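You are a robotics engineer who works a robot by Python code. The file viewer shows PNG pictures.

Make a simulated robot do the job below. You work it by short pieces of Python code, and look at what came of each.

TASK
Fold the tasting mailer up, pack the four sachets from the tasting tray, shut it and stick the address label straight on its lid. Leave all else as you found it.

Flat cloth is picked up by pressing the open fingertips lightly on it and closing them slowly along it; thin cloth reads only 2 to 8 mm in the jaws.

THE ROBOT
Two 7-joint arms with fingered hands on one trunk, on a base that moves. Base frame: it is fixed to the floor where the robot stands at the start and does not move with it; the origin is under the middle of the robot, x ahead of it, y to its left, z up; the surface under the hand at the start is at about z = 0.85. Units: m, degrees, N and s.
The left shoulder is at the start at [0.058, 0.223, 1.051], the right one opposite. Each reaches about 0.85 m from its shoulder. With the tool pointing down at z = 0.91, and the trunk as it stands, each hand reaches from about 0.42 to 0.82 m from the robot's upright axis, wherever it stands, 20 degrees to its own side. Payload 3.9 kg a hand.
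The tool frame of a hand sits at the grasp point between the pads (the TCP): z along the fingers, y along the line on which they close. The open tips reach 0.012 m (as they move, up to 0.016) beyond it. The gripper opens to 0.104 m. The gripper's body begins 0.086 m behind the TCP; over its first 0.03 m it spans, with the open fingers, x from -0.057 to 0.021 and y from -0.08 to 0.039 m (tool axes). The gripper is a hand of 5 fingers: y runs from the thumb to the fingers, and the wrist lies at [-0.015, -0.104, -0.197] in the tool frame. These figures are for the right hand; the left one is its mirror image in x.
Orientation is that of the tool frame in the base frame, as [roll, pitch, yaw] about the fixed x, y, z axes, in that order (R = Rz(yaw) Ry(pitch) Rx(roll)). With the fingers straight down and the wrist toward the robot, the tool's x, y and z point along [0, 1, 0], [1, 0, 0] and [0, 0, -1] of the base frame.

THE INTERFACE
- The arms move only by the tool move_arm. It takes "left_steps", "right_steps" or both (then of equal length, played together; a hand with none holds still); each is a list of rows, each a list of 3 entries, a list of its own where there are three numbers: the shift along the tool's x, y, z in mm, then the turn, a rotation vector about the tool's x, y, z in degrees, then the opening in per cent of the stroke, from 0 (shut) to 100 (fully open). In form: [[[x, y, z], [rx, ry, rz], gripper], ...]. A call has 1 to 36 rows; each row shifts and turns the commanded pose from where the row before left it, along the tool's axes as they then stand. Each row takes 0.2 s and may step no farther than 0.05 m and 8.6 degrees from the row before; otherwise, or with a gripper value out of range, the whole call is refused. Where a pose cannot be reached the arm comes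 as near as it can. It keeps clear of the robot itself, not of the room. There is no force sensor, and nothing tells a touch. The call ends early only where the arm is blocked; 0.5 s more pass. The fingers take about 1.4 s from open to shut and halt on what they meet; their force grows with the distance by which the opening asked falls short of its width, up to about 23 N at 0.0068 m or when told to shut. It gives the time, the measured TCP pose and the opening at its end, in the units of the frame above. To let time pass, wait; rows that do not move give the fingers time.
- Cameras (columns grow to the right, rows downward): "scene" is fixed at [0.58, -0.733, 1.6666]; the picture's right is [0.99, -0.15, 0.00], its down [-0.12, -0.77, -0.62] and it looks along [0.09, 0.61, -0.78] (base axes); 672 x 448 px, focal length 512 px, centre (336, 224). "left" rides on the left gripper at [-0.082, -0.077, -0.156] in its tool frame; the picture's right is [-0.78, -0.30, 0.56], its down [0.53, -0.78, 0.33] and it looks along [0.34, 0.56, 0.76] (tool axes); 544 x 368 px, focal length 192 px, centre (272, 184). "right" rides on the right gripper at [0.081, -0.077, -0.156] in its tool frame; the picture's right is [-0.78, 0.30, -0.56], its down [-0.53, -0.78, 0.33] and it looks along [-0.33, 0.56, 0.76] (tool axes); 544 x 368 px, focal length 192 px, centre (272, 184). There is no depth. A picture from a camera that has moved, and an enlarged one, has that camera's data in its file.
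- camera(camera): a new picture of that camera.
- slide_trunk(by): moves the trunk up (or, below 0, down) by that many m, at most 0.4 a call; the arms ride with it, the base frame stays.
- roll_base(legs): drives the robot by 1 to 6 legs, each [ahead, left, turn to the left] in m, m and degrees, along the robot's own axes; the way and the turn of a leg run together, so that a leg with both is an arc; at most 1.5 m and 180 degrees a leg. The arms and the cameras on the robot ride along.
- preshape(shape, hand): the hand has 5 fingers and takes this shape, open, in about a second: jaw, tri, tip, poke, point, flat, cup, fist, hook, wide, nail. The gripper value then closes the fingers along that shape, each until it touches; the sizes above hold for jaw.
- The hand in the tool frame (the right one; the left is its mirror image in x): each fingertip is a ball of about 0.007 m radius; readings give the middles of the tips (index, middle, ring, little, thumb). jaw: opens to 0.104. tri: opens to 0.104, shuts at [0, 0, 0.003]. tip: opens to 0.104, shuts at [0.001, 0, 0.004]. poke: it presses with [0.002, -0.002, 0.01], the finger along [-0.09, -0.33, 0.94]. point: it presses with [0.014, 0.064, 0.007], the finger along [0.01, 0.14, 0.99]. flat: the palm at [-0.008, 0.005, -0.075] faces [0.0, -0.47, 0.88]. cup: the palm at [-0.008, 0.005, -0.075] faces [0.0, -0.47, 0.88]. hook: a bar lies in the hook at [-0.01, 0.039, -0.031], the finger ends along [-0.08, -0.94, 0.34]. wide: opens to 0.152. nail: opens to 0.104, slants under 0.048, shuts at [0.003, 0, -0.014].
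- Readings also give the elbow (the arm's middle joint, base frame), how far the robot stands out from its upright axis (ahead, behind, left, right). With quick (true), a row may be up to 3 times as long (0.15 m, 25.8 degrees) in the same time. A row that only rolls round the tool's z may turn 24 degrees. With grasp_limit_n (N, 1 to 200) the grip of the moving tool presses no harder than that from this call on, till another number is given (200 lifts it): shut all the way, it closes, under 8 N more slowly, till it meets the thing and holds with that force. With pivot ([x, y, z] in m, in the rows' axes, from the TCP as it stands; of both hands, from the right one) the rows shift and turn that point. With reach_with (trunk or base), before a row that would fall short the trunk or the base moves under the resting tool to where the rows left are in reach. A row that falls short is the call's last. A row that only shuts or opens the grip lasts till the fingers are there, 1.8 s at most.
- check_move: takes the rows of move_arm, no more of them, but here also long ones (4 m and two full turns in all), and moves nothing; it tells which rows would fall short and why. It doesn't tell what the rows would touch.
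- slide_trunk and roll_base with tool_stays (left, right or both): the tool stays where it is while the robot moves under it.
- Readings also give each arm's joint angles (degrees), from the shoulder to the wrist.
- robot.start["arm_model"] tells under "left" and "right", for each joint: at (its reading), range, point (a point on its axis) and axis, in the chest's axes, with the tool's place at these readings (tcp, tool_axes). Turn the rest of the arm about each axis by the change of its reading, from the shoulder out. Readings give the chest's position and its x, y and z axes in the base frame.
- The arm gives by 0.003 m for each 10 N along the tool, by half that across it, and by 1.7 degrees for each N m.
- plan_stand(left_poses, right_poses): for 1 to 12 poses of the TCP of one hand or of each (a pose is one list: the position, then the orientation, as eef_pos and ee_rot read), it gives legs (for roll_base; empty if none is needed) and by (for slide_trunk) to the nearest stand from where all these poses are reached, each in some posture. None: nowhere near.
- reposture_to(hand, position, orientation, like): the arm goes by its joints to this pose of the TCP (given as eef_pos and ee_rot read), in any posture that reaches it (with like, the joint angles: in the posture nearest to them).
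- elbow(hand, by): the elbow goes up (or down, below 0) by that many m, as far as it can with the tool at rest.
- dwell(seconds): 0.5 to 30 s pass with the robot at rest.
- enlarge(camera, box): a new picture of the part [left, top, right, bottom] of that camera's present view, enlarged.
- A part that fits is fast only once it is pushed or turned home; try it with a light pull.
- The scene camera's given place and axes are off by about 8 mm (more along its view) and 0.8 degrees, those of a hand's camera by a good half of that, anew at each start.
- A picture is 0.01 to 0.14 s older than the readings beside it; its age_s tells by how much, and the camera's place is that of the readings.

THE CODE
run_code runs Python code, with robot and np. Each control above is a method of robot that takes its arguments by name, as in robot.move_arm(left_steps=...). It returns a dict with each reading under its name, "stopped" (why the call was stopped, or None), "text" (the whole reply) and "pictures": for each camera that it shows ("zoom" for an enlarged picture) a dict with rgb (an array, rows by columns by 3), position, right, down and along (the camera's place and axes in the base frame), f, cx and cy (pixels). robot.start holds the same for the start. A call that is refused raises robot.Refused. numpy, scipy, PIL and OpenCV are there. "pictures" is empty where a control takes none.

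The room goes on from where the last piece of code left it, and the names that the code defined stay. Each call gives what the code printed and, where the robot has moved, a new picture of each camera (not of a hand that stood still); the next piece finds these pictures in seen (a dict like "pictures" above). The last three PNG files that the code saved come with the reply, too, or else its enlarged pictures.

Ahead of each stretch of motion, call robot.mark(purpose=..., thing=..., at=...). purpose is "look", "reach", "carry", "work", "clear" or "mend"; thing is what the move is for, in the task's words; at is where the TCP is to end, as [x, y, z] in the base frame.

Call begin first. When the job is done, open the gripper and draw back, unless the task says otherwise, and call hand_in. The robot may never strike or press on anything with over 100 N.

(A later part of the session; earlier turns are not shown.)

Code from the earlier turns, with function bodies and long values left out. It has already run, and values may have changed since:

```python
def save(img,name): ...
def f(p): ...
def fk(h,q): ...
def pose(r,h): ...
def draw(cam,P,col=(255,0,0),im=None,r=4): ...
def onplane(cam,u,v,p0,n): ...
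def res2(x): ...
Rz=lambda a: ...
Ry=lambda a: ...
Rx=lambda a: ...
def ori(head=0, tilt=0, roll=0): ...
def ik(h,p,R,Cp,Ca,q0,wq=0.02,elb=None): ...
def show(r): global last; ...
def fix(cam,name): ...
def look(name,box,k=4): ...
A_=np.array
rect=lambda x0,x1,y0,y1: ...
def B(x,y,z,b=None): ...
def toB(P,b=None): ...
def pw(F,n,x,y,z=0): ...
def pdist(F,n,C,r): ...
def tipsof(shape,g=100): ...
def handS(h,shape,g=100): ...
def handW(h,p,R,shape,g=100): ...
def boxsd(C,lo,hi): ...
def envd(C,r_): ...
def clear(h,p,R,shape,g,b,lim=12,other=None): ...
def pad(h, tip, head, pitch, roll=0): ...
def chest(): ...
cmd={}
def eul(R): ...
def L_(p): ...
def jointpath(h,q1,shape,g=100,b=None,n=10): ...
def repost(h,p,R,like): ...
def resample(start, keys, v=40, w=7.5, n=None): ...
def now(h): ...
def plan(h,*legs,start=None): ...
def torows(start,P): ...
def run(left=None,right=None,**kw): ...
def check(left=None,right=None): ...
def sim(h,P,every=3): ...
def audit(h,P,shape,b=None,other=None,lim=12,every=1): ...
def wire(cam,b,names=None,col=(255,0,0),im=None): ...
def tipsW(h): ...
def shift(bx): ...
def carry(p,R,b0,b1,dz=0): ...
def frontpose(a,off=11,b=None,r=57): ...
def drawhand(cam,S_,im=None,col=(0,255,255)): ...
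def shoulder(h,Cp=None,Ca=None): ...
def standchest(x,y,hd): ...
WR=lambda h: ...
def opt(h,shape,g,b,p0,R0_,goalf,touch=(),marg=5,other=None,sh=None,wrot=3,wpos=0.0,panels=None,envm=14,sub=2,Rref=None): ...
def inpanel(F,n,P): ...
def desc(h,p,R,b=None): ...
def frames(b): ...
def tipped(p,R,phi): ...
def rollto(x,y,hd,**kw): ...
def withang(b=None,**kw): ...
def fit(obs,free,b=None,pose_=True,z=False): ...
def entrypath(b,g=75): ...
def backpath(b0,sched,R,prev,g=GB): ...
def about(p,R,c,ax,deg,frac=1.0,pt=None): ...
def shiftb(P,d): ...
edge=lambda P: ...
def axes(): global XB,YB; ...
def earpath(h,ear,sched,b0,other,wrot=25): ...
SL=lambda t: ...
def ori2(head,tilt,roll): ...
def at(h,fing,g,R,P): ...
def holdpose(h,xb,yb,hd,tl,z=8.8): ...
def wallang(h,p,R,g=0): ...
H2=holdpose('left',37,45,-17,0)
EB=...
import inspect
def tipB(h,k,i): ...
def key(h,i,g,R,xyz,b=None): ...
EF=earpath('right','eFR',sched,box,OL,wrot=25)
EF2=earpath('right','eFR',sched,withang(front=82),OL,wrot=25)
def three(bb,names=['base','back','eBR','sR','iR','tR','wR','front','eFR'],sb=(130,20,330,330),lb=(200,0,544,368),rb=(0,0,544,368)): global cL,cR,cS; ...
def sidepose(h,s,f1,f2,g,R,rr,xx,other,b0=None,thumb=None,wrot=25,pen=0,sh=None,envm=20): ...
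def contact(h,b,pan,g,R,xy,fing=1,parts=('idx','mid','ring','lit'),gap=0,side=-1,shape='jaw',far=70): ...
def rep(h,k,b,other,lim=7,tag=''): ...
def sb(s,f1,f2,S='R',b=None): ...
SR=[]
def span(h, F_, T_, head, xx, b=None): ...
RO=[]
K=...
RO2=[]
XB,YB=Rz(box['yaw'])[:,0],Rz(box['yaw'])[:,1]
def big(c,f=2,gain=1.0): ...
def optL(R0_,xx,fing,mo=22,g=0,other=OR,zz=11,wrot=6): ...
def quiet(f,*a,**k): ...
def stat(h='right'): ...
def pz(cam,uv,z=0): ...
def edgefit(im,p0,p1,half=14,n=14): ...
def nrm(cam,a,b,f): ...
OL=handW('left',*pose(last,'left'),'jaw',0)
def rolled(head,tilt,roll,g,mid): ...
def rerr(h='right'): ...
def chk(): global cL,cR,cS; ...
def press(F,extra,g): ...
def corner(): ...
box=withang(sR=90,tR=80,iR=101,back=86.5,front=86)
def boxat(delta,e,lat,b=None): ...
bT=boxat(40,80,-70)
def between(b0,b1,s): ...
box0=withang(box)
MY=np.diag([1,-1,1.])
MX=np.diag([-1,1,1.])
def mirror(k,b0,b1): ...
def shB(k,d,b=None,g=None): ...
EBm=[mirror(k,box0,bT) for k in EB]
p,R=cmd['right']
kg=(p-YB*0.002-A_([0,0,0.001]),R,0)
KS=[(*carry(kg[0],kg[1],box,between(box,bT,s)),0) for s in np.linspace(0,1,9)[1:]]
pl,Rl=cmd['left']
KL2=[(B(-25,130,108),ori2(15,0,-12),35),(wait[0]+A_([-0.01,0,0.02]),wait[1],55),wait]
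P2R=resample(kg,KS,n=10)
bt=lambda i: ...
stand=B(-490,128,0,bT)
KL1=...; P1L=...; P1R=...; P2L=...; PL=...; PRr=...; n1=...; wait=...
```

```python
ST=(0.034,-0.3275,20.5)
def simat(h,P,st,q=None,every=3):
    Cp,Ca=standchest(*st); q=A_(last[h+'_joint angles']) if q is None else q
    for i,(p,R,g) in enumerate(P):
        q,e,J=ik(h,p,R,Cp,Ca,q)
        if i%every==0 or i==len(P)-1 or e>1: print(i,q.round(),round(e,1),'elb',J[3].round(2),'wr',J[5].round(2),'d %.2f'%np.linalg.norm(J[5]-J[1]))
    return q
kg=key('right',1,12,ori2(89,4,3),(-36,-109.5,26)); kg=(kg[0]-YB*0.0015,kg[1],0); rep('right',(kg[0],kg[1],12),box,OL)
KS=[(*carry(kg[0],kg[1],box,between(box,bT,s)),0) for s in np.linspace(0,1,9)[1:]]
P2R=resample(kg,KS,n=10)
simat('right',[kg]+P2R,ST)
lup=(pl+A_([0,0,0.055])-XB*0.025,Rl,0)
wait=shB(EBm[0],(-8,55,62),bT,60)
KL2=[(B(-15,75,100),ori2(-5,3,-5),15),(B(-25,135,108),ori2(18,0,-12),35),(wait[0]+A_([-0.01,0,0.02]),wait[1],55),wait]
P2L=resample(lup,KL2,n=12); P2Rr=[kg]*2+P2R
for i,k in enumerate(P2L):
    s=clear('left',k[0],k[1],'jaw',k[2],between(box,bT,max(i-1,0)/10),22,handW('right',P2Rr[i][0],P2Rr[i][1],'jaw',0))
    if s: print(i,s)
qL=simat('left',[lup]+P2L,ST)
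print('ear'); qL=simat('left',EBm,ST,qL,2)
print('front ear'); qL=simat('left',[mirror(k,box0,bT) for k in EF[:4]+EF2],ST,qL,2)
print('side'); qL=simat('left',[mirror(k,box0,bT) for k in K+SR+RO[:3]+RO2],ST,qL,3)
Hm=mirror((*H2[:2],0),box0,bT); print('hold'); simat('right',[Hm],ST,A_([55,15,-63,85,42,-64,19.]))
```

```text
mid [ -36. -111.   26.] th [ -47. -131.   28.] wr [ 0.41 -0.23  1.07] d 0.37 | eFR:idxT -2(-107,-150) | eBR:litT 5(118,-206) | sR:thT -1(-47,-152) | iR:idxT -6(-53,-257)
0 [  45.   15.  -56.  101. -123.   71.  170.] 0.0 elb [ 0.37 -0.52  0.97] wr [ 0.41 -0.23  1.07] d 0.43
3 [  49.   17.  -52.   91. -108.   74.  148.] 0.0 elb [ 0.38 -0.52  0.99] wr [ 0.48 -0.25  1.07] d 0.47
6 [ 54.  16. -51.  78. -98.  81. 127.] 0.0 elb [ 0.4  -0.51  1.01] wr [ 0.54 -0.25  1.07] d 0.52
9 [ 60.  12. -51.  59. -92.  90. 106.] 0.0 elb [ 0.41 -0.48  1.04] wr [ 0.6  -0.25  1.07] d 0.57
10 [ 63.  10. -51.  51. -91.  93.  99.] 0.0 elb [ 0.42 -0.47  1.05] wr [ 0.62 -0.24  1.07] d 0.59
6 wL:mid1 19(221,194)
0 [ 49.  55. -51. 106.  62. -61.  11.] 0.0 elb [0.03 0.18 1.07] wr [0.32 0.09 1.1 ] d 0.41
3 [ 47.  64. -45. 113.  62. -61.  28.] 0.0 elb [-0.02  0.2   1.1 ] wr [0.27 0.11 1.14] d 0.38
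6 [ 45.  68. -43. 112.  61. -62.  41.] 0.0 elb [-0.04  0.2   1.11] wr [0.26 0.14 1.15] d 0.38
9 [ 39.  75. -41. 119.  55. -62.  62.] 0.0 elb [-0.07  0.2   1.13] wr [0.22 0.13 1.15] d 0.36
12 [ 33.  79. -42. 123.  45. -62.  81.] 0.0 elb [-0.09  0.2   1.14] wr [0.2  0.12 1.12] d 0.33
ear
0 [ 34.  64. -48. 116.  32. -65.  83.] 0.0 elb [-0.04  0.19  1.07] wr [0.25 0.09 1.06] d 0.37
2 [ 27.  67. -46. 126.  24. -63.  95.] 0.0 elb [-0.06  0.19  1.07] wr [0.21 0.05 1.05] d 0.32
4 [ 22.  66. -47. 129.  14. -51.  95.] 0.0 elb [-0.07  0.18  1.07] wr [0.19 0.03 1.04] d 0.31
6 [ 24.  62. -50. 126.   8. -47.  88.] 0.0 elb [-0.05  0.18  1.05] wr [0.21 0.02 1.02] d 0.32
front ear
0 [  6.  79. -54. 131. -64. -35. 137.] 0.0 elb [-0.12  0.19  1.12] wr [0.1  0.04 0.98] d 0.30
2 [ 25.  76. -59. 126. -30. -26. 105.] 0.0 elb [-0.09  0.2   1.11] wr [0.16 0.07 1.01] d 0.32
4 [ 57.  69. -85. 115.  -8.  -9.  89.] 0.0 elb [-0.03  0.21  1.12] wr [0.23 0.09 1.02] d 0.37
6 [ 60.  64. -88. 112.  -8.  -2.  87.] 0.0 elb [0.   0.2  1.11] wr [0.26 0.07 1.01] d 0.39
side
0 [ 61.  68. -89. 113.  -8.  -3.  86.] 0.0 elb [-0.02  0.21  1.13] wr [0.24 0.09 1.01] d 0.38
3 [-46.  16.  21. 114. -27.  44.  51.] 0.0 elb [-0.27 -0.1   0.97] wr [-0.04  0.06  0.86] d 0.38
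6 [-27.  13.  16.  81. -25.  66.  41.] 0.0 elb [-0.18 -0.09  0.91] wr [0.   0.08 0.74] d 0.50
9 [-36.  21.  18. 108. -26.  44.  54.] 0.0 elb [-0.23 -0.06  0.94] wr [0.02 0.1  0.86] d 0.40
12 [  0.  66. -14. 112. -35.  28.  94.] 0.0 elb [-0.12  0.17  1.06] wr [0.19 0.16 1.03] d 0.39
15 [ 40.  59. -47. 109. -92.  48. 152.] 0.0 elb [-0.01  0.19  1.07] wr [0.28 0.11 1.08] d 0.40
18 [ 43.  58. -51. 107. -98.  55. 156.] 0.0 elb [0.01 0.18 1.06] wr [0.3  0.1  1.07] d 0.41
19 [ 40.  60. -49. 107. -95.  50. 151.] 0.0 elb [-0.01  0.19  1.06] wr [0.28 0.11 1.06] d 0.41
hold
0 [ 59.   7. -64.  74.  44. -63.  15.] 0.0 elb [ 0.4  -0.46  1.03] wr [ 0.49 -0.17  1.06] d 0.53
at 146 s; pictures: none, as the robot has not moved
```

```python
kg=key('right',1,12,ori2(88,4,8),(-36,-108,24)); kg=(kg[0]-YB*0.002,kg[1],0)
KS=[(*carry(kg[0],kg[1],box,between(box,bT,s)),0) for s in np.linspace(0,1,9)[1:]]
P2R=resample(kg,KS,n=11)
KL1=[(pl+A_([0,0,0.03])-XB*0.008,Rl,0),(B(-5,60,92),ori2(-12,3,0),10)]
P1L=plan('left',(KL1,25,7.5)); n1=len(P1L)
P1R=resample(now('right'),[(kg[0],kg[1],22)],n=2)+[(kg[0],kg[1],10)]+[kg]*max(n1-3,2); n1=len(P1R); P1L+=[P1L[-1]]*(n1-len(P1L))
hov=(B(-18,95,105,bT),ori(12,3,-5),30)
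P2L=resample(P1L[-1],[hov],n=11)
PL=P1L+P2L; PRr=P1R+P2R
bt=lambda i: box if i<n1 else between(box,bT,(i-n1+1)/11)
bad=False
for i,k in enumerate(PL):
    s=clear('left',k[0],k[1],'jaw',k[2],bt(i),20,handW('right',PRr[i][0],PRr[i][1],'jaw',0))
    if s and i>1: print(i,s)
sim('left',PL,4); sim('right',PRr,5)
```

```text
0 [ 56.  15. -63.  86.  42. -66.  20.] 0.0 elb [0.07 0.23 1.02] wr [0.34 0.1  1.07]
4 [ 58.  20. -59. 102.  41. -77.  30.] 0.0 elb [0.05 0.25 1.04] wr [0.29 0.09 1.14]
8 [ 57.  17. -60. 105.  35. -82.  41.] 0.0 elb [0.06 0.24 1.03] wr [0.28 0.06 1.14]
12 [ 56.  13. -61. 107.  29. -88.  50.] 0.0 elb [0.07 0.22 1.02] wr [0.27 0.03 1.14]
15 [ 55.  10. -62. 109.  26. -93.  57.] 0.0 elb [0.08 0.2  1.02] wr [ 0.26 -0.    1.15]
0 [ 69.  63. -90. 111. -78.  39. 155.] 0.0 elb [ 0.37 -0.52  1.14] wr [ 0.44 -0.23  1.06]
5 [ 70.  63. -88. 109. -77.  43. 148.] 0.0 elb [ 0.37 -0.52  1.14] wr [ 0.45 -0.24  1.07]
10 [ 69.  58. -83.  87. -59.  65. 113.] 0.0 elb [ 0.38 -0.49  1.13] wr [ 0.55 -0.25  1.07]
15 [ 73.  45. -82.  59. -57.  88.  87.] 0.0 elb [ 0.4  -0.42  1.13] wr [ 0.63 -0.23  1.07]
at 146 s; pictures: none, as the robot has not moved
```

```python
robot.mark(purpose='carry',thing='mailer',at=L_(PRr[-1][0]))
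r=run(left=PL,right=PRr)
cS=look('scene',(90,20,330,330),3); save(wire(cS,bT,['base','back','front','sR','lid','sL','iL','eFL','eBL','wL','tuck']),'b.png')
cL=look('left',(0,0,544,368),2); save(wire(cL,bT,['base','back','front','sR','iR','lid','sL','iL','eFL','eBL','wL']),'c.png')
```

```text
t 149.8 stopped None
left [0.3832, -0.0075, 0.9588] [177.3, 5.0, 102.2] w 0.0297 jaw q [55.4, 10.1, -61.9, 109.5, 26.1, -93.5, 57.1] elb [0.0868, 0.2054, 1.017]
right [0.5189, -0.1747, 0.8807] [175.8, -8.0, -135.5] w 0.0023 jaw q [73.4, 45.7, -82.4, 60.3, -57.2, 87.8, 88.2] elb [0.4041, -0.4263, 1.13]
left err mm [0.1 0.7 1.3] deg [-0.1  0.3  0.2] tips [[-6.2, 21.9, 4.5], [11.7, 23.2, 3.9], [27.0, 22.8, -0.6], [43.7, 24.8, -11.7], [0.8, -23.6, 3.2]]
right err mm [-0.7  2.5  0.2] deg [0.1 0.1 0. ] tips [[8.0, 10.1, 4.4], [-10.5, 7.9, 3.7], [-27.5, 7.2, -0.6], [-41.5, 6.3, -12.9], [2.2, -9.1, 3.4]]
at 150 s; pictures: scene, right, left, b.png, c.png
```

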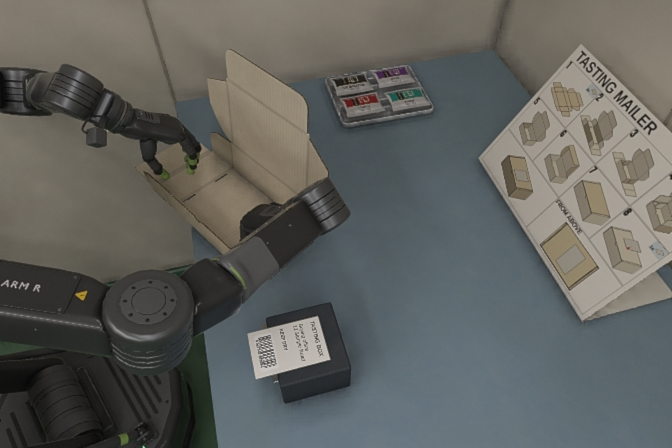

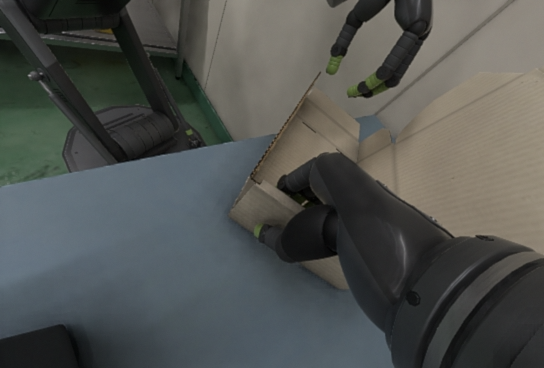

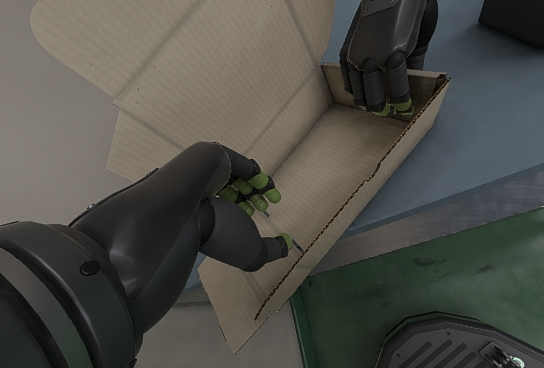

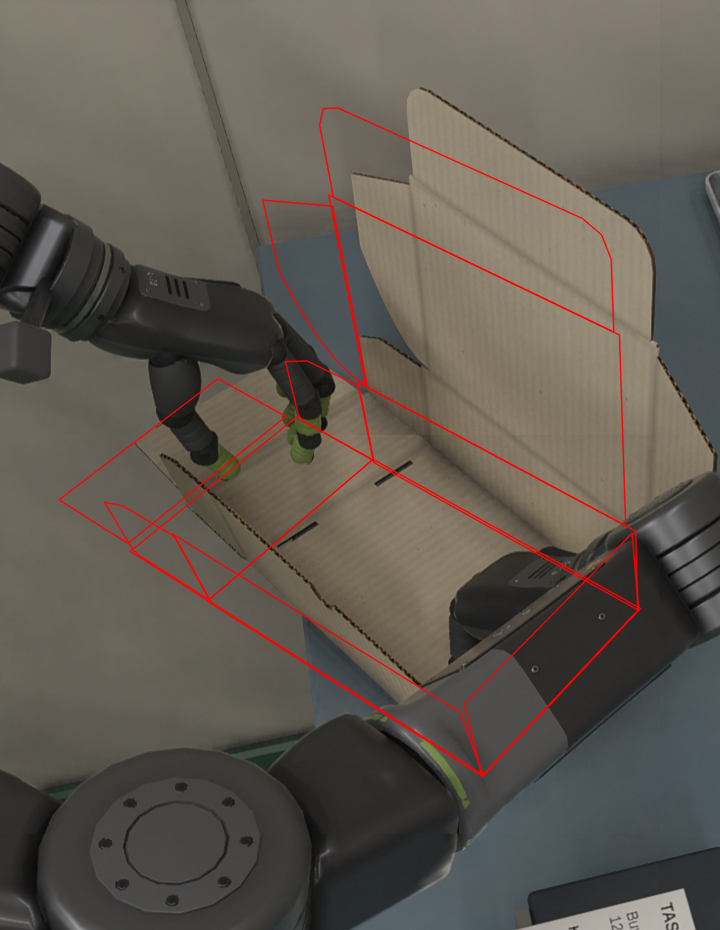

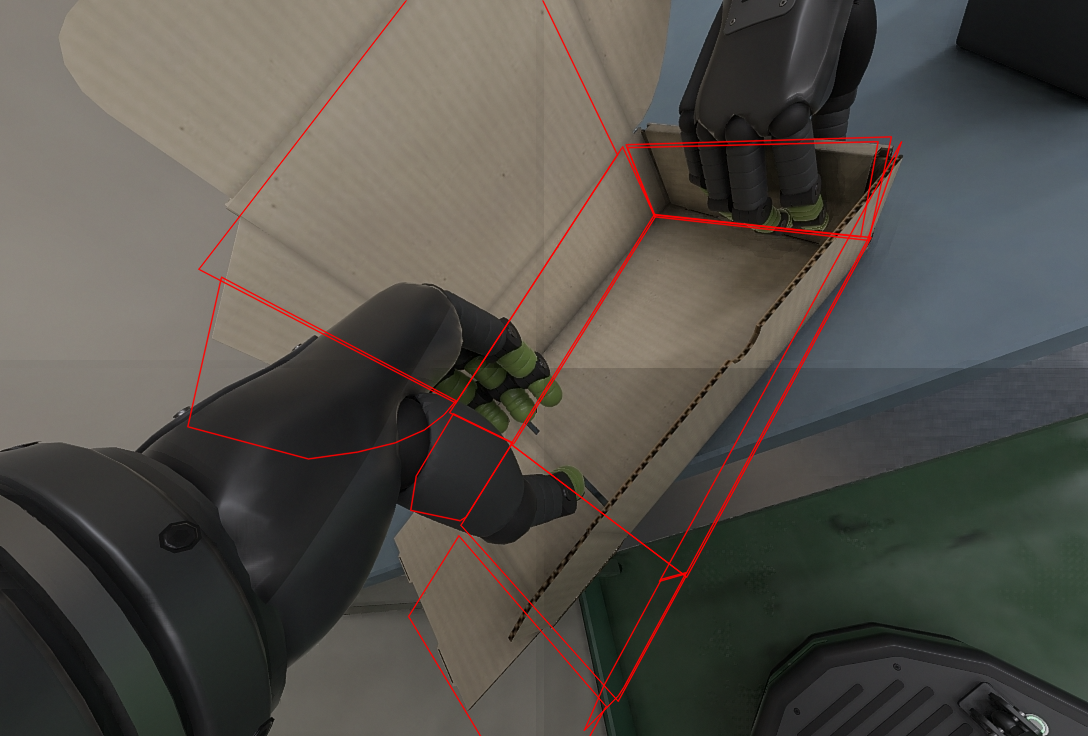

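```python
b0=withang(bT); b0['yaw']=36; b0['c']=b0['c']+[0.02,0.015,0]
obs=[(cS,'iL',(-76.5,279.5,0),(135,443)),(cS,'base',(42,117.3,1.3),(393,472)),(cS,'base',(-42,117.3,1.3),(297,533)),(cS,'wL',(280,179,1.3),(352,174)),(cS,'eFL',(-138,196,0),(162,455)),(cS,'lid',(310.5,-113,0),(657,343)),
(cL,'front',(-155.5,-121.3,0),(902,156)),(cL,'iL',(76.5,279.5,0),(394,540)),(cL,'iL',(-76.5,279.5,0),(470,708)),(cL,'eFL',(-138,196,0),(511,641)),(cL,'wL',(280,179,1.3),(211,340)),(cL,'lid',(310.5,113,1.3),(226,208))]
b1=fit(obs,['front','back','lid'],b0,z=True)
b2=fit(obs,['front','back','lid'],b0)
print([round(float(edge(pw(frames(b2),n,x,y))),0) for n,x,y in[('base',0,0),('sL',0,122.5),('iL',-76,279),('iL',76,279),('iL',-76,207),('sL',-80,122.5)]])
save(wire(cS,b2,['base','back','front','sR','lid','sL','iL','eFL','eBL','wL','tuck']),'b.png')
save(wire(cL,b2,['base','back','front','sR','iR','lid','sL','iL','eFL','eBL','wL']),'c.png')
```

```text
c [ 0.4846 -0.0523  0.8525] yaw 36.6 {'front': 84.4, 'back': 84.9, 'lid': 0.6, 'wR': 12.9, 'eBR': 90.7, 'sR': 90.0, 'eFR': 90.0, 'tR': 80.0, 'iR': 101.0} tip None res [-1.  2.  4.  0.  4.  1.  0.  0. -1. -0.  3.  4.  0. -1. -1. -5. -1.  6. -3.  2.  1.  1. -1.  2.]
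c [ 0.4846 -0.0523  0.8525] yaw 36.6 {'front': 84.4, 'back': 84.8, 'lid': 0.6, 'wR': 12.9, 'eBR': 90.7, 'sR': 90.0, 'eFR': 90.0, 'tR': 80.0, 'iR': 101.0} tip None res [-1.  2.  4.  0.  4.  1.  0.  0. -1. -0.  3.  4.  0. -1. -1. -5. -1.  6. -3.  1.  0.  1. -1.  2.]
[101.0, 39.0, -105.0, 27.0, -69.0, -30.0]
at 150 s; pictures: b.png, c.png
```

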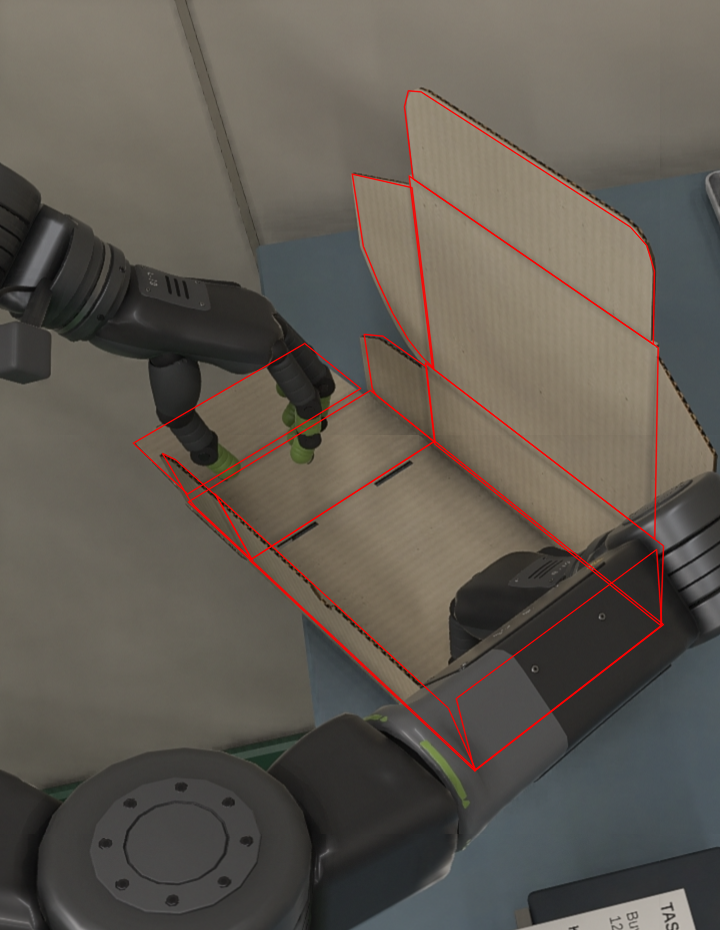

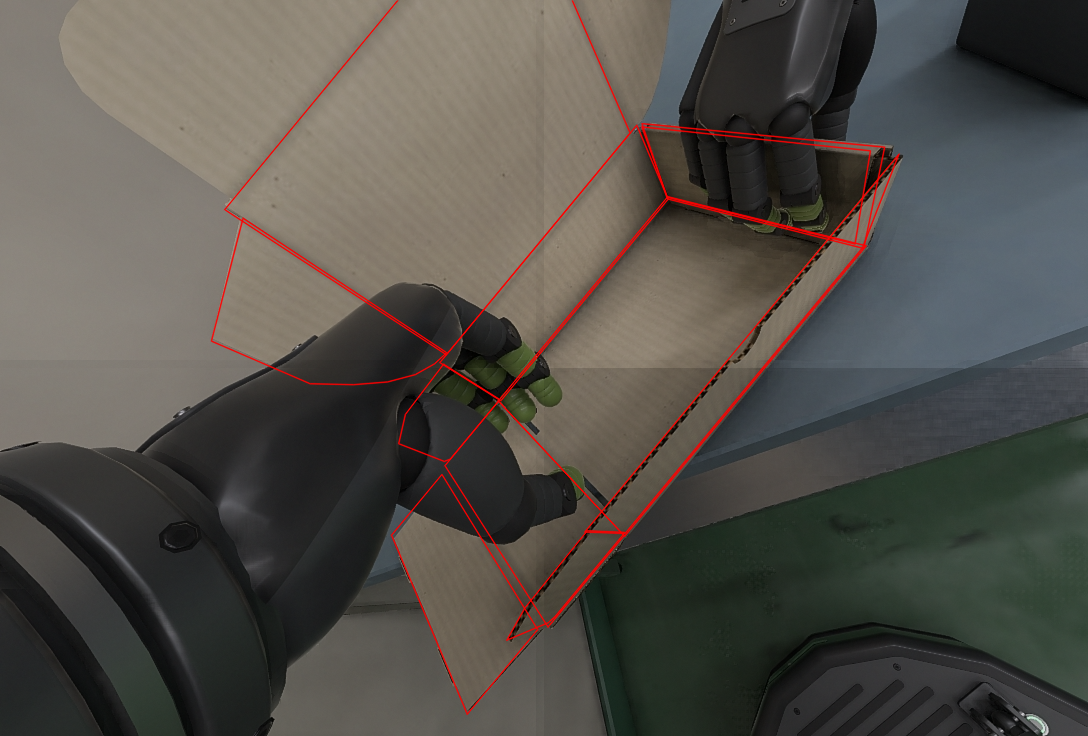

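```python
box=b2
Hm=holdpose('right',37,-45,17,0)
def test(ST):
    Cp,Ca=standchest(*ST); print('== stand',ST,'edge',round(float(edge(A_([ST[0],ST[1],0]))),0))
    q=A_([34,64,-48,116,32,-65,83.])
    for nm,KK,q0 in[('back ear',EB,[19,47,-25,119,25,-78,68]),('front ear',EF[:4]+EF2,[-28,54,-9,135,-8,-16,66]),('lift',SR,[-30,17,7,84,-17,64,33]),('roll',RO[:3]+RO2,[10,71,-31,117,-20,20,81])]:
        q=A_(q0,float); E=[]
        for k in KK:
            k=mirror(k,box0,box); q,e,J=ik('left',k[0],k[1],Cp,Ca,q); E.append([J[3][1],np.linalg.norm(J[5]-J[1]),e,abs(q[6]),q[1]])
        E=A_(E); print(nm,'elb y max %.2f d %.2f-%.2f err %.1f J7 %.0f J2 %.0f'%(E[:,0].max(),E[:,1].min(),E[:,1].max(),E[:,2].max(),E[:,3].max(),E[:,4].max()))
    simat('right',[(*Hm,0)],ST,A_([55,15,-63,85,42,-64,19.])); simat('right',[now('right')],ST)
for ST in[(0.034,-0.3275,20.5),(0.034,-0.30,14),(0.034,-0.27,12),(0.04,-0.33,14)]: test(ST)
```

```text
== stand (0.034, -0.3275, 20.5) edge -378.0
back ear elb y max 0.15 d 0.36-0.43 err 0.0 J7 57 J2 51
front ear elb y max 0.21 d 0.36-0.44 err 0.0 J7 81 J2 72
lift elb y max 0.17 d 0.43-0.54 err 0.0 J7 96 J2 62
roll elb y max 0.19 d 0.46-0.48 err 0.0 J7 137 J2 59
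0 [ 59.   6. -63.  72.  37. -64.  24.] 0.0 elb [ 0.4  -0.45  1.03] wr [ 0.49 -0.16  1.06] d 0.53
0 [ 77.  11. -85.  44. -60.  83.  96.] 0.0 elb [ 0.44 -0.46  1.12] wr [ 0.63 -0.23  1.07] d 0.60
== stand (0.034, -0.3, 14) edge -375.0
back ear elb y max 0.19 d 0.33-0.39 err 0.0 J7 68 J2 56
front ear elb y max 0.24 d 0.33-0.41 err 0.0 J7 72 J2 75
lift elb y max 0.22 d 0.40-0.52 err 0.0 J7 88 J2 68
roll elb y max 0.23 d 0.42-0.44 err 0.0 J7 145 J2 68
0 [ 59.   2. -65.  71.  39. -63.  20.] 0.0 elb [ 0.38 -0.44  1.03] wr [ 0.49 -0.16  1.06] d 0.54
0 [ 77.   4. -85.  37. -60.  87.  91.] 0.0 elb [ 0.41 -0.44  1.12] wr [ 0.63 -0.23  1.07] d 0.61
== stand (0.034, -0.27, 12) edge -371.0
back ear elb y max 0.22 d 0.31-0.37 err 0.0 J7 73 J2 55
front ear elb y max 0.27 d 0.31-0.39 err 0.0 J7 67 J2 72
lift elb y max 0.25 d 0.37-0.51 err 0.0 J7 84 J2 70
roll elb y max 0.26 d 0.40-0.42 err 0.0 J7 153 J2 70
0 [ 58.   5. -65.  75.  41. -64.  19.] 0.0 elb [ 0.37 -0.44  1.03] wr [ 0.49 -0.16  1.06] d 0.53
0 [ 77.   6. -86.  40. -60.  88.  91.] 0.0 elb [ 0.41 -0.44  1.12] wr [ 0.63 -0.23  1.07] d 0.61
== stand (0.04, -0.33, 14) edge -372.0
back ear elb y max 0.17 d 0.34-0.40 err 0.0 J7 64 J2 59
front ear elb y max 0.21 d 0.34-0.42 err 0.1 J7 98 J2 78
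lift elb y max 0.19 d 0.42-0.54 err 0.0 J7 87 J2 68
roll elb y max 0.20 d 0.43-0.46 err 0.0 J7 139 J2 69
0 [ 60.  -3. -65.  65.  39. -62.  21.] 0.0 elb [ 0.38 -0.44  1.04] wr [ 0.49 -0.16  1.06] d 0.55
0 [ 77.  -3. -85.  29. -60.  88.  90.] 0.0 elb [ 0.41 -0.43  1.12] wr [ 0.63 -0.23  1.07] d 0.62
at 150 s; pictures: none, as the robot has not moved
```

```python
p,R=cmd['right']; OL=handW('left',*cmd['left'],'jaw',30)
Hm=holdpose('right',35,-40,17,2)
KR=[(p+A_([0,0,0.004]),R,26),(p+A_([0,0,0.04]),ori2(92,4,3),36),(B(-30,-110,100),ori2(78,4,0),30),(B(0,-70,100),ori2(42,4,0),8),(Hm[0]+A_([0,0,0.05])-Rz(box['yaw'])[:,0]*0.012,Hm[1],0),(Hm[0]+A_([0,0,0.018])-Rz(box['yaw'])[:,0]*0.004,Hm[1],0)]
PRr=plan('right',(KR[:1],30,7.5),(KR[1:],32,8)); print(len(PRr))
audit('right',PRr,'jaw',box,OL,9); sim('right',PRr,4)
```

```text
14
0 eFR:idxT -2(-108,-150) | sR:thT -1(-45,-153) | tR:idx1 8(-51,-225) | iR:idxT -6(-55,-256)
1 eFR:idxT 6(-111,-149) | sR:thT 6(-44,-154) | iR:idxT 2(-55,-253)
2 iR:idxT 7(-54,-222)
3 sR:thT 6(-41,-204) | tR:thT 7(-41,-186)
0 [ 73.  46. -82.  60. -57.  88.  88.] 0.0 elb [ 0.4  -0.42  1.13] wr [ 0.63 -0.23  1.07]
4 [ 77.  58. -79.  80. -59.  70. 110.] 0.0 elb [ 0.39 -0.49  1.16] wr [ 0.59 -0.26  1.14]
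8 [ 80.  60. -85.  95. -79.  48. 154.] 0.0 elb [ 0.38 -0.5   1.17] wr [ 0.53 -0.23  1.14]
10 [ 119.   45. -145.   98.  -63.   15.  170.] 11.4 elb [ 0.4  -0.43  1.3 ] wr [ 0.51 -0.21  1.13]
11 [ 116.   42. -145.   93.  -57.   14.  170.] 38.0 elb [ 0.4  -0.41  1.29] wr [ 0.52 -0.2   1.12]
12 [ 113.   39. -145.   89.  -51.   13.  170.] 61.8 elb [ 0.41 -0.4   1.28] wr [ 0.53 -0.19  1.1 ]
13 [ 108.   37. -145.   86.  -51.   10.  170.] 57.0 elb [ 0.41 -0.38  1.26] wr [ 0.53 -0.18  1.07]
at 150 s; pictures: none, as the robot has not moved
```

```python
Hm=holdpose('right',8,-56,80,0); print(clear('right',*Hm,'jaw',0,box,14,OL))
KR=[(p+A_([0,0,0.004]),R,26),(p+A_([0,0,0.04]),ori2(92,4,3),36),(B(-32,-112,98),ori2(86,4,0),30),(B(-12,-75,98),ori2(82,2,0),8),(Hm[0]+A_([0,0,0.062]),Hm[1],0),(Hm[0]+A_([0,0,0.015]),Hm[1],0)]
PRr=plan('right',(KR[:1],30,7.5),(KR[1:],30,8)); print(len(PRr))
audit('right',PRr,'jaw',box,OL,9); sim('right',PRr,4)
ST=(0.034,-0.31,17)
simat('right',[(*Hm,0)],ST)
OR=handW('right',*Hm,'jaw',0)
for nm,KK,f in[('back',EB,lambda i:withang(eBL=[0,20,45,70,95,115,135][i])),('front',EF[:4]+EF2,lambda i:withang(eBL=90,eFL=[0,20,45,70,95,115,135][i]))]:
    print(nm); audit('left',[mirror(k,box0,box) for k in KK],'jaw',f,OR,4)
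```

```text
base:midT 2(17,-56) | iR:th1 13(-4,-206) | table:midT 5
9
0 eFR:idxT -2(-108,-150) | sR:thT -1(-45,-153) | tR:idx1 8(-51,-225) | iR:idxT -6(-55,-256)
1 eFR:idxT 6(-111,-149) | sR:thT 6(-44,-154) | iR:idxT 2(-55,-253)
2 iR:idxT 6(-54,-226)
3 sR:thT 7(-39,-206) | tR:thT 7(-39,-187)
0 [ 73.  46. -82.  60. -57.  88.  88.] 0.0 elb [ 0.4  -0.42  1.13] wr [ 0.63 -0.23  1.07]
4 [ 78.  54. -79.  77. -59.  75. 105.] 0.0 elb [ 0.4  -0.47  1.16] wr [ 0.6  -0.24  1.14]
8 [ 74.  45. -83.  72. -65.  65. 110.] 0.0 elb [ 0.41 -0.42  1.13] wr [ 0.58 -0.18  1.08]
0 [ 76.   5. -87.  48. -68.  63. 113.] 0.0 elb [ 0.42 -0.43  1.11] wr [ 0.58 -0.18  1.06] d 0.59
back
0 eBL:idxT -0(102,182)
1 eBL:idxT -0(103,183)
2 eBL:idxT -0(107,183)
3 eBL:idxT 0(113,184)
4 eBL:idxT 1(117,184)
5 eBL:idxT 1(121,183)
6 eBL:idxT 2(124,184)
front
0 eFL:th2 0(-114,190)
1 eFL:thT 0(-98,183)
2 eFL:thT -1(-100,184)
3 eFL:thT -0(-96,184)
4 eFL:thT -0(-104,182)
5 eFL:thT -0(-103,182) | HANDS idxT-mid1 28
6 eFL:thT -0(-103,180) | HANDS idxT-idx1 16
at 150 s; pictures: none, as the robot has not moved
```

```python
robot.mark(purpose='reach',thing='base of the mailer, to hold it',at=L_(PRr[-1][0]))
r=run(right=PRr)
if not r['stopped']:
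    robot.mark(purpose='reach',thing='left ears of the mailer',at=L_(cmd['left'][0]))
    r=rollto(0.036,-0.305,18.5,tool_stays='both')
cS=look('scene',(110,20,340,300),3); save(wire(cS,box,['base','back','front','sR','lid','sL','iL','eFL','eBL','wL','tuck']),'b.png')
cL=look('left',(0,0,544,368),2); save(wire(cL,box,['base','back','front','sR','iR','lid','sL','iL','eFL','eBL','wL']),'c.png')
cR=look('right',(0,0,544,368),2); save(wire(cR,box,['base','back','front','sR','iR','lid','sL','iL','eFL','eBL','wL']),'a.png')
```

```text
t 152.1 stopped None
left [0.3814, -0.0086, 0.9583] [177.3, 5.0, 102.1] w 0.0305 jaw q [55.4, 10.1, -61.9, 109.6, 26.0, -93.5, 57.2] elb [0.0811, 0.2056, 1.0163]
right [0.5238, -0.0947, 0.8819] [-180.0, 0.0, -153.5] w 0.0 jaw q [74.7, 45.4, -84.3, 73.1, -64.6, 64.1, 110.4] elb [0.4051, -0.4202, 1.1348]
right err mm [-0.1  1.3  2. ] deg [-0.  -0.  -0.1] tips [[6.5, 4.7, 4.2], [-11.7, 3.3, 3.0], [-27.5, 4.9, -0.4], [-43.1, 6.1, -12.7], [-0.5, -4.4, 1.6]]
t 156.0 stopped None
left [0.3804, -0.0054, 0.9588] [176.9, 5.0, 101.9] w 0.0305 jaw q [43.3, 49.2, -44.0, 128.5, 39.4, -84.3, 53.6] elb [0.0447, 0.1898, 1.0455]
right [0.5209, -0.0917, 0.8812] [-179.8, 0.0, -153.7] w 0.0 jaw q [77.7, 6.9, -86.5, 49.1, -68.1, 63.6, 114.4] elb [0.4184, -0.4332, 1.1246]
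[0.0232, -0.3097, 18.3] [0.0023, -0.3142, 1.2004] [0.624, 0.358, 0.54, 0.311]
at 156 s; pictures: scene, right, b.png, c.png, a.png
```

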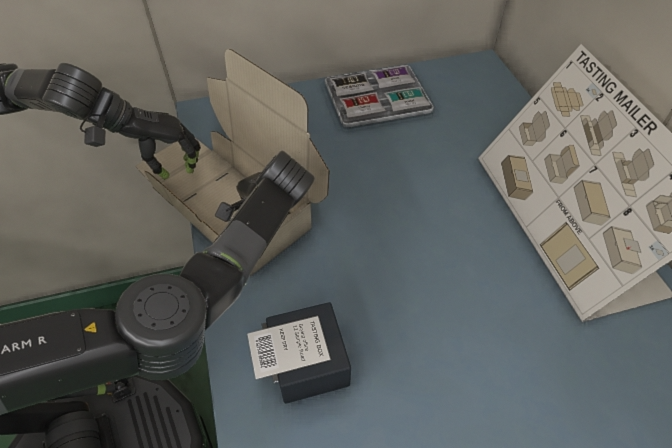

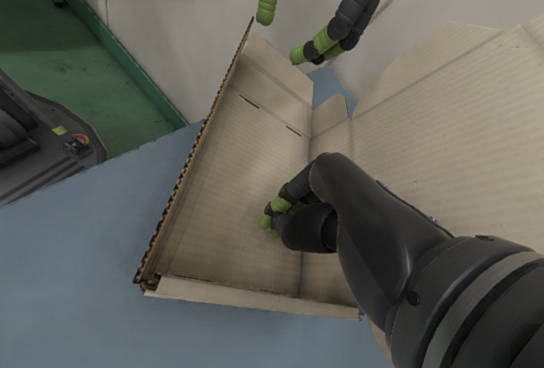

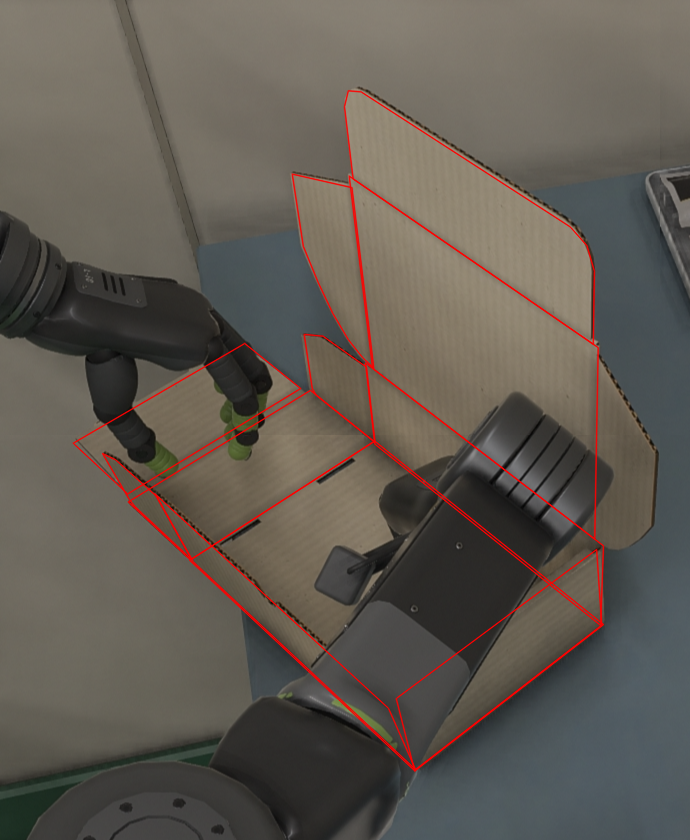

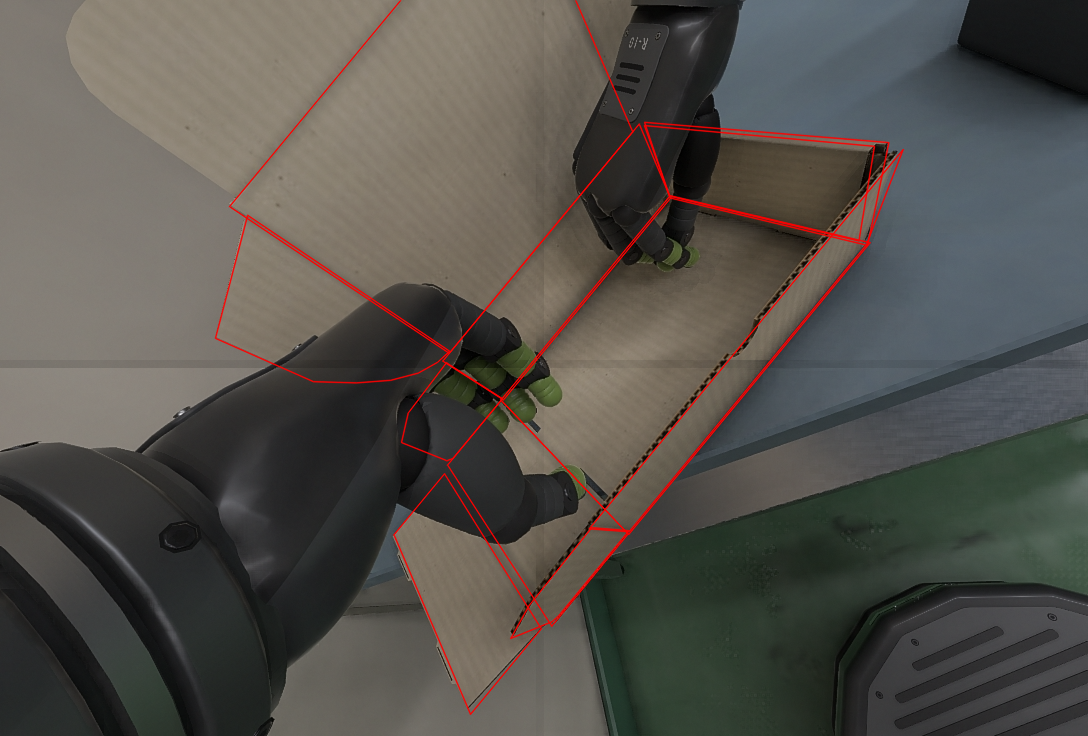

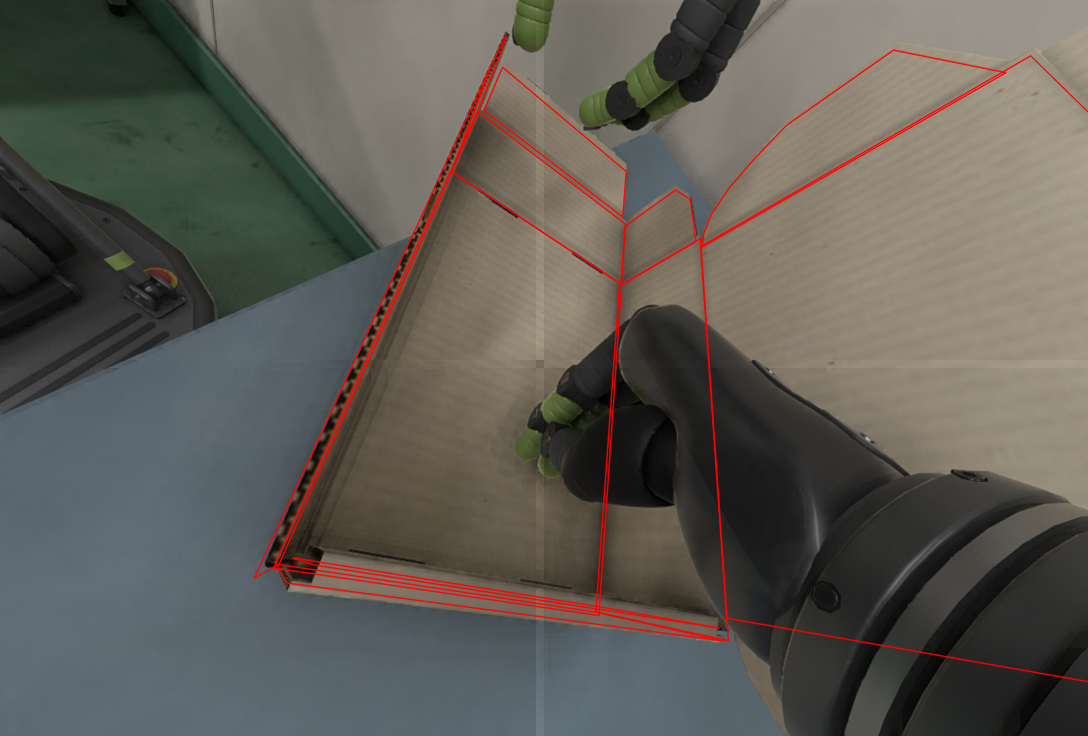

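```python
XB,YB=Rz(box['yaw'])[:,0],Rz(box['yaw'])[:,1]
Hp=(Hm[0]+A_([0,0,-0.0125]),Hm[1],0); OR=handW('right',*Hm,'jaw',0)
EBm=[mirror(k,box0,box) for k in EB]
print([tipB('left',k,0).round().tolist() for k in EBm])
sched=[(a,k[2],k[1],0,62,z) for a,k,z in zip([0,20,45,70,95,115,135],EBm,[20,20,22,26,30,34,38])]
EL=earpath('left','eBL',sched[:3],withang(back=85.5),OR)+earpath('left','eBL',sched[3:],withang(back=83.5),OR)
s0=shB(EL[0],(7,0,0))
KA=[(B(-10,170,100),ori2(0,2,-8),45),(shB(s0,(-35,45,35))[0],s0[1],50),shB(s0,(2,38,6)),shB(s0,(3,15,1)),s0]
PA=plan('left',(KA,32,7.5)); print(len(PA)); audit('left',PA,'jaw',box,OR,10); sim('left',PA+plan('left',(EL,14,6.5),start=PA[-1]),3)
```

```text
[[91.0, 182.0, 19.0], [70.0, 182.0, 21.0], [45.0, 171.0, 28.0], [28.0, 150.0, 36.0], [20.0, 124.0, 40.0], [24.0, 103.0, 44.0], [33.0, 83.0, 46.0]]
0 cost 0.0 axis head -20 pitch 50 z [ 0.   -0.28 -0.96] x [-0.    0.96 -0.28] wrist [0.297 0.13  1.057] 
      eBL:idxT 1(101,183) | table:ringT 7
20 cost 0.2 axis head -19 pitch 50 z [ 0.02 -0.3  -0.95] x [-0.05  0.95 -0.3 ] wrist [0.277 0.113 1.056] 
      eBL:idxT 0(101,183) | sL:midT 7(71,198) | tL:midT 7(71,198) | iL:ringT 5(70,215) | table:ringT 8
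45 cost 0.0 axis head -25 pitch 46 z [ 0.03 -0.37 -0.93] x [-0.    0.93 -0.37] wrist [0.252 0.103 1.049] 
      eBL:idxT 1(103,182) | sL:ringT 7(48,204) | tL:ringT 6(48,204) | iL:ringT 7(48,204) | table:ringT 9
70 cost 0.0 axis head -31 pitch 41 z [ 0.06 -0.44 -0.89] x [ 0.09  0.89 -0.44] wrist [0.237 0.095 1.04 ] 
      eBL:idxT 1(107,182)
95 cost 0.0 axis head -38 pitch 37 z [ 0.06 -0.49 -0.87] x [ 0.21  0.86 -0.47] wrist [0.233 0.088 1.031] 
      eBL:idxT 1(111,182)
115 cost 0.0 axis head -42 pitch 35 z [ 0.06 -0.49 -0.87] x [ 0.34  0.83 -0.44] wrist [0.238 0.084 1.026] 
      eBL:idxT 0(115,183)
135 cost 0.0 axis head -42 pitch 32 z [ 0.11 -0.48 -0.87] x [ 0.4   0.82 -0.41] wrist [0.247 0.074 1.017] 
      base:thT 6(-50,118) | eBL:idxT 0(119,183) | sL:thT 7(-50,118) | table:thT 9
9
7 table:ringT 11
8 eBL:idxT 7(102,183) | table:ringT 7
0 [ 42.  51. -43. 128.  37. -86.  58.] 0.0 elb [0.04 0.19 1.04] wr [0.26 0.01 1.15]
3 [ 36.  57. -37. 123.  36. -83.  68.] 0.0 elb [-0.    0.2   1.05] wr [0.26 0.07 1.13]
6 [ 29.  61. -34. 108.  44. -61.  60.] 0.0 elb [-0.03  0.21  1.06] wr [0.26 0.16 1.08]
9 [ 31.  54. -37. 106.  37. -64.  63.] 0.0 elb [-0.    0.19  1.03] wr [0.29 0.12 1.06]
12 [ 23.  57. -34. 115.  33. -59.  71.] 0.0 elb [-0.04  0.19  1.03] wr [0.25 0.1  1.05]
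15 [ 18.  58. -34. 118.  31. -47.  69.] 0.0 elb [-0.05  0.19  1.03] wr [0.23 0.09 1.03]
18 [ 21.  54. -38. 116.  28. -39.  59.] 0.0 elb [-0.04  0.18  1.01] wr [0.25 0.07 1.02]
at 156 s; pictures: none, as the robot has not moved
```

```python
PE=plan('left',(EL[:4],14,6.5),start=PA[-1])
robot.mark(purpose='reach',thing='left back ear of the mailer',at=L_(PA[-1][0]))
r=run(left=PA,right=plan('right',([Hp],9,5)))
if not r['stopped']:
    robot.mark(purpose='work',thing='left back ear of the mailer',at=L_(PE[-1][0]))
    r=run(left=PE)
NL=['base','back','eBL','sL','iL','tL','wL','front','eFL']
def three(bb,names=NL,sb=(110,20,340,300),lb=(100,40,500,368),rb=(150,0,450,240)):
    global cL,cR,cS
    cL=look('left',lb,2.5); save(wire(cL,bb,names),'c.png')
    cR=look('right',rb,3); save(wire(cR,bb,names),'a.png')
    cS=look('scene',sb,3); save(wire(cS,bb,names+['lid']),'b.png')
three(withang(eBL=68))
```

```text
t 159.2 stopped None
left [0.4281, 0.1382, 0.8716] [179.7, 16.0, 126.4] w 0.0508 jaw q [32.9, 52.1, -37.0, 102.5, 37.7, -63.0, 59.7] elb [0.0071, 0.1829, 1.0295]
right [0.5239, -0.0942, 0.8622] [179.6, -0.1, -153.2] w 0.0 jaw q [75.5, 5.8, -86.2, 45.4, -67.5, 63.5, 110.5] elb [0.414, -0.4258, 1.1139]
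left err mm [ 1.5 -2.6  0.1] deg [ 0.2 -0.2 -0.1] tips [[-6.1, 33.0, 3.9], [11.7, 32.8, 4.2], [26.4, 34.1, 1.0], [42.1, 36.2, -11.6], [0.0, -34.1, 2.7]]
right err mm [-0.   1.8  9.8] deg [0.3 0.3 0.2] tips [[4.1, -2.8, 1.0], [-11.0, -5.0, -0.9], [-27.5, 4.9, -0.4], [-43.1, 6.1, -12.7], [-2.1, 11.0, -4.2]]
t 160.8 stopped None
left [0.3921, 0.077, 0.8814] [173.9, 26.1, 120.7] w 0.0461 jaw q [18.7, 57.6, -31.9, 117.2, 32.0, -51.8, 70.4] elb [-0.05, 0.1863, 1.0281]
right [0.5239, -0.0942, 0.8622] [179.6, 0.0, -153.2] w 0.0 jaw q [75.5, 5.8, -86.1, 45.3, -67.5, 63.5, 110.4] elb [0.4115, -0.4267, 1.1096]
left err mm [ 0.3 -0.1  0.8] deg [-0.  -0.1  0.1] tips [[-5.7, 29.8, 4.4], [11.0, 30.1, 4.2], [26.5, 30.4, -0.1], [42.0, 33.5, -11.6], [0.4, -30.3, 2.9]]
at 161 s; pictures: scene, right, left, c.png, a.png, b.png
```

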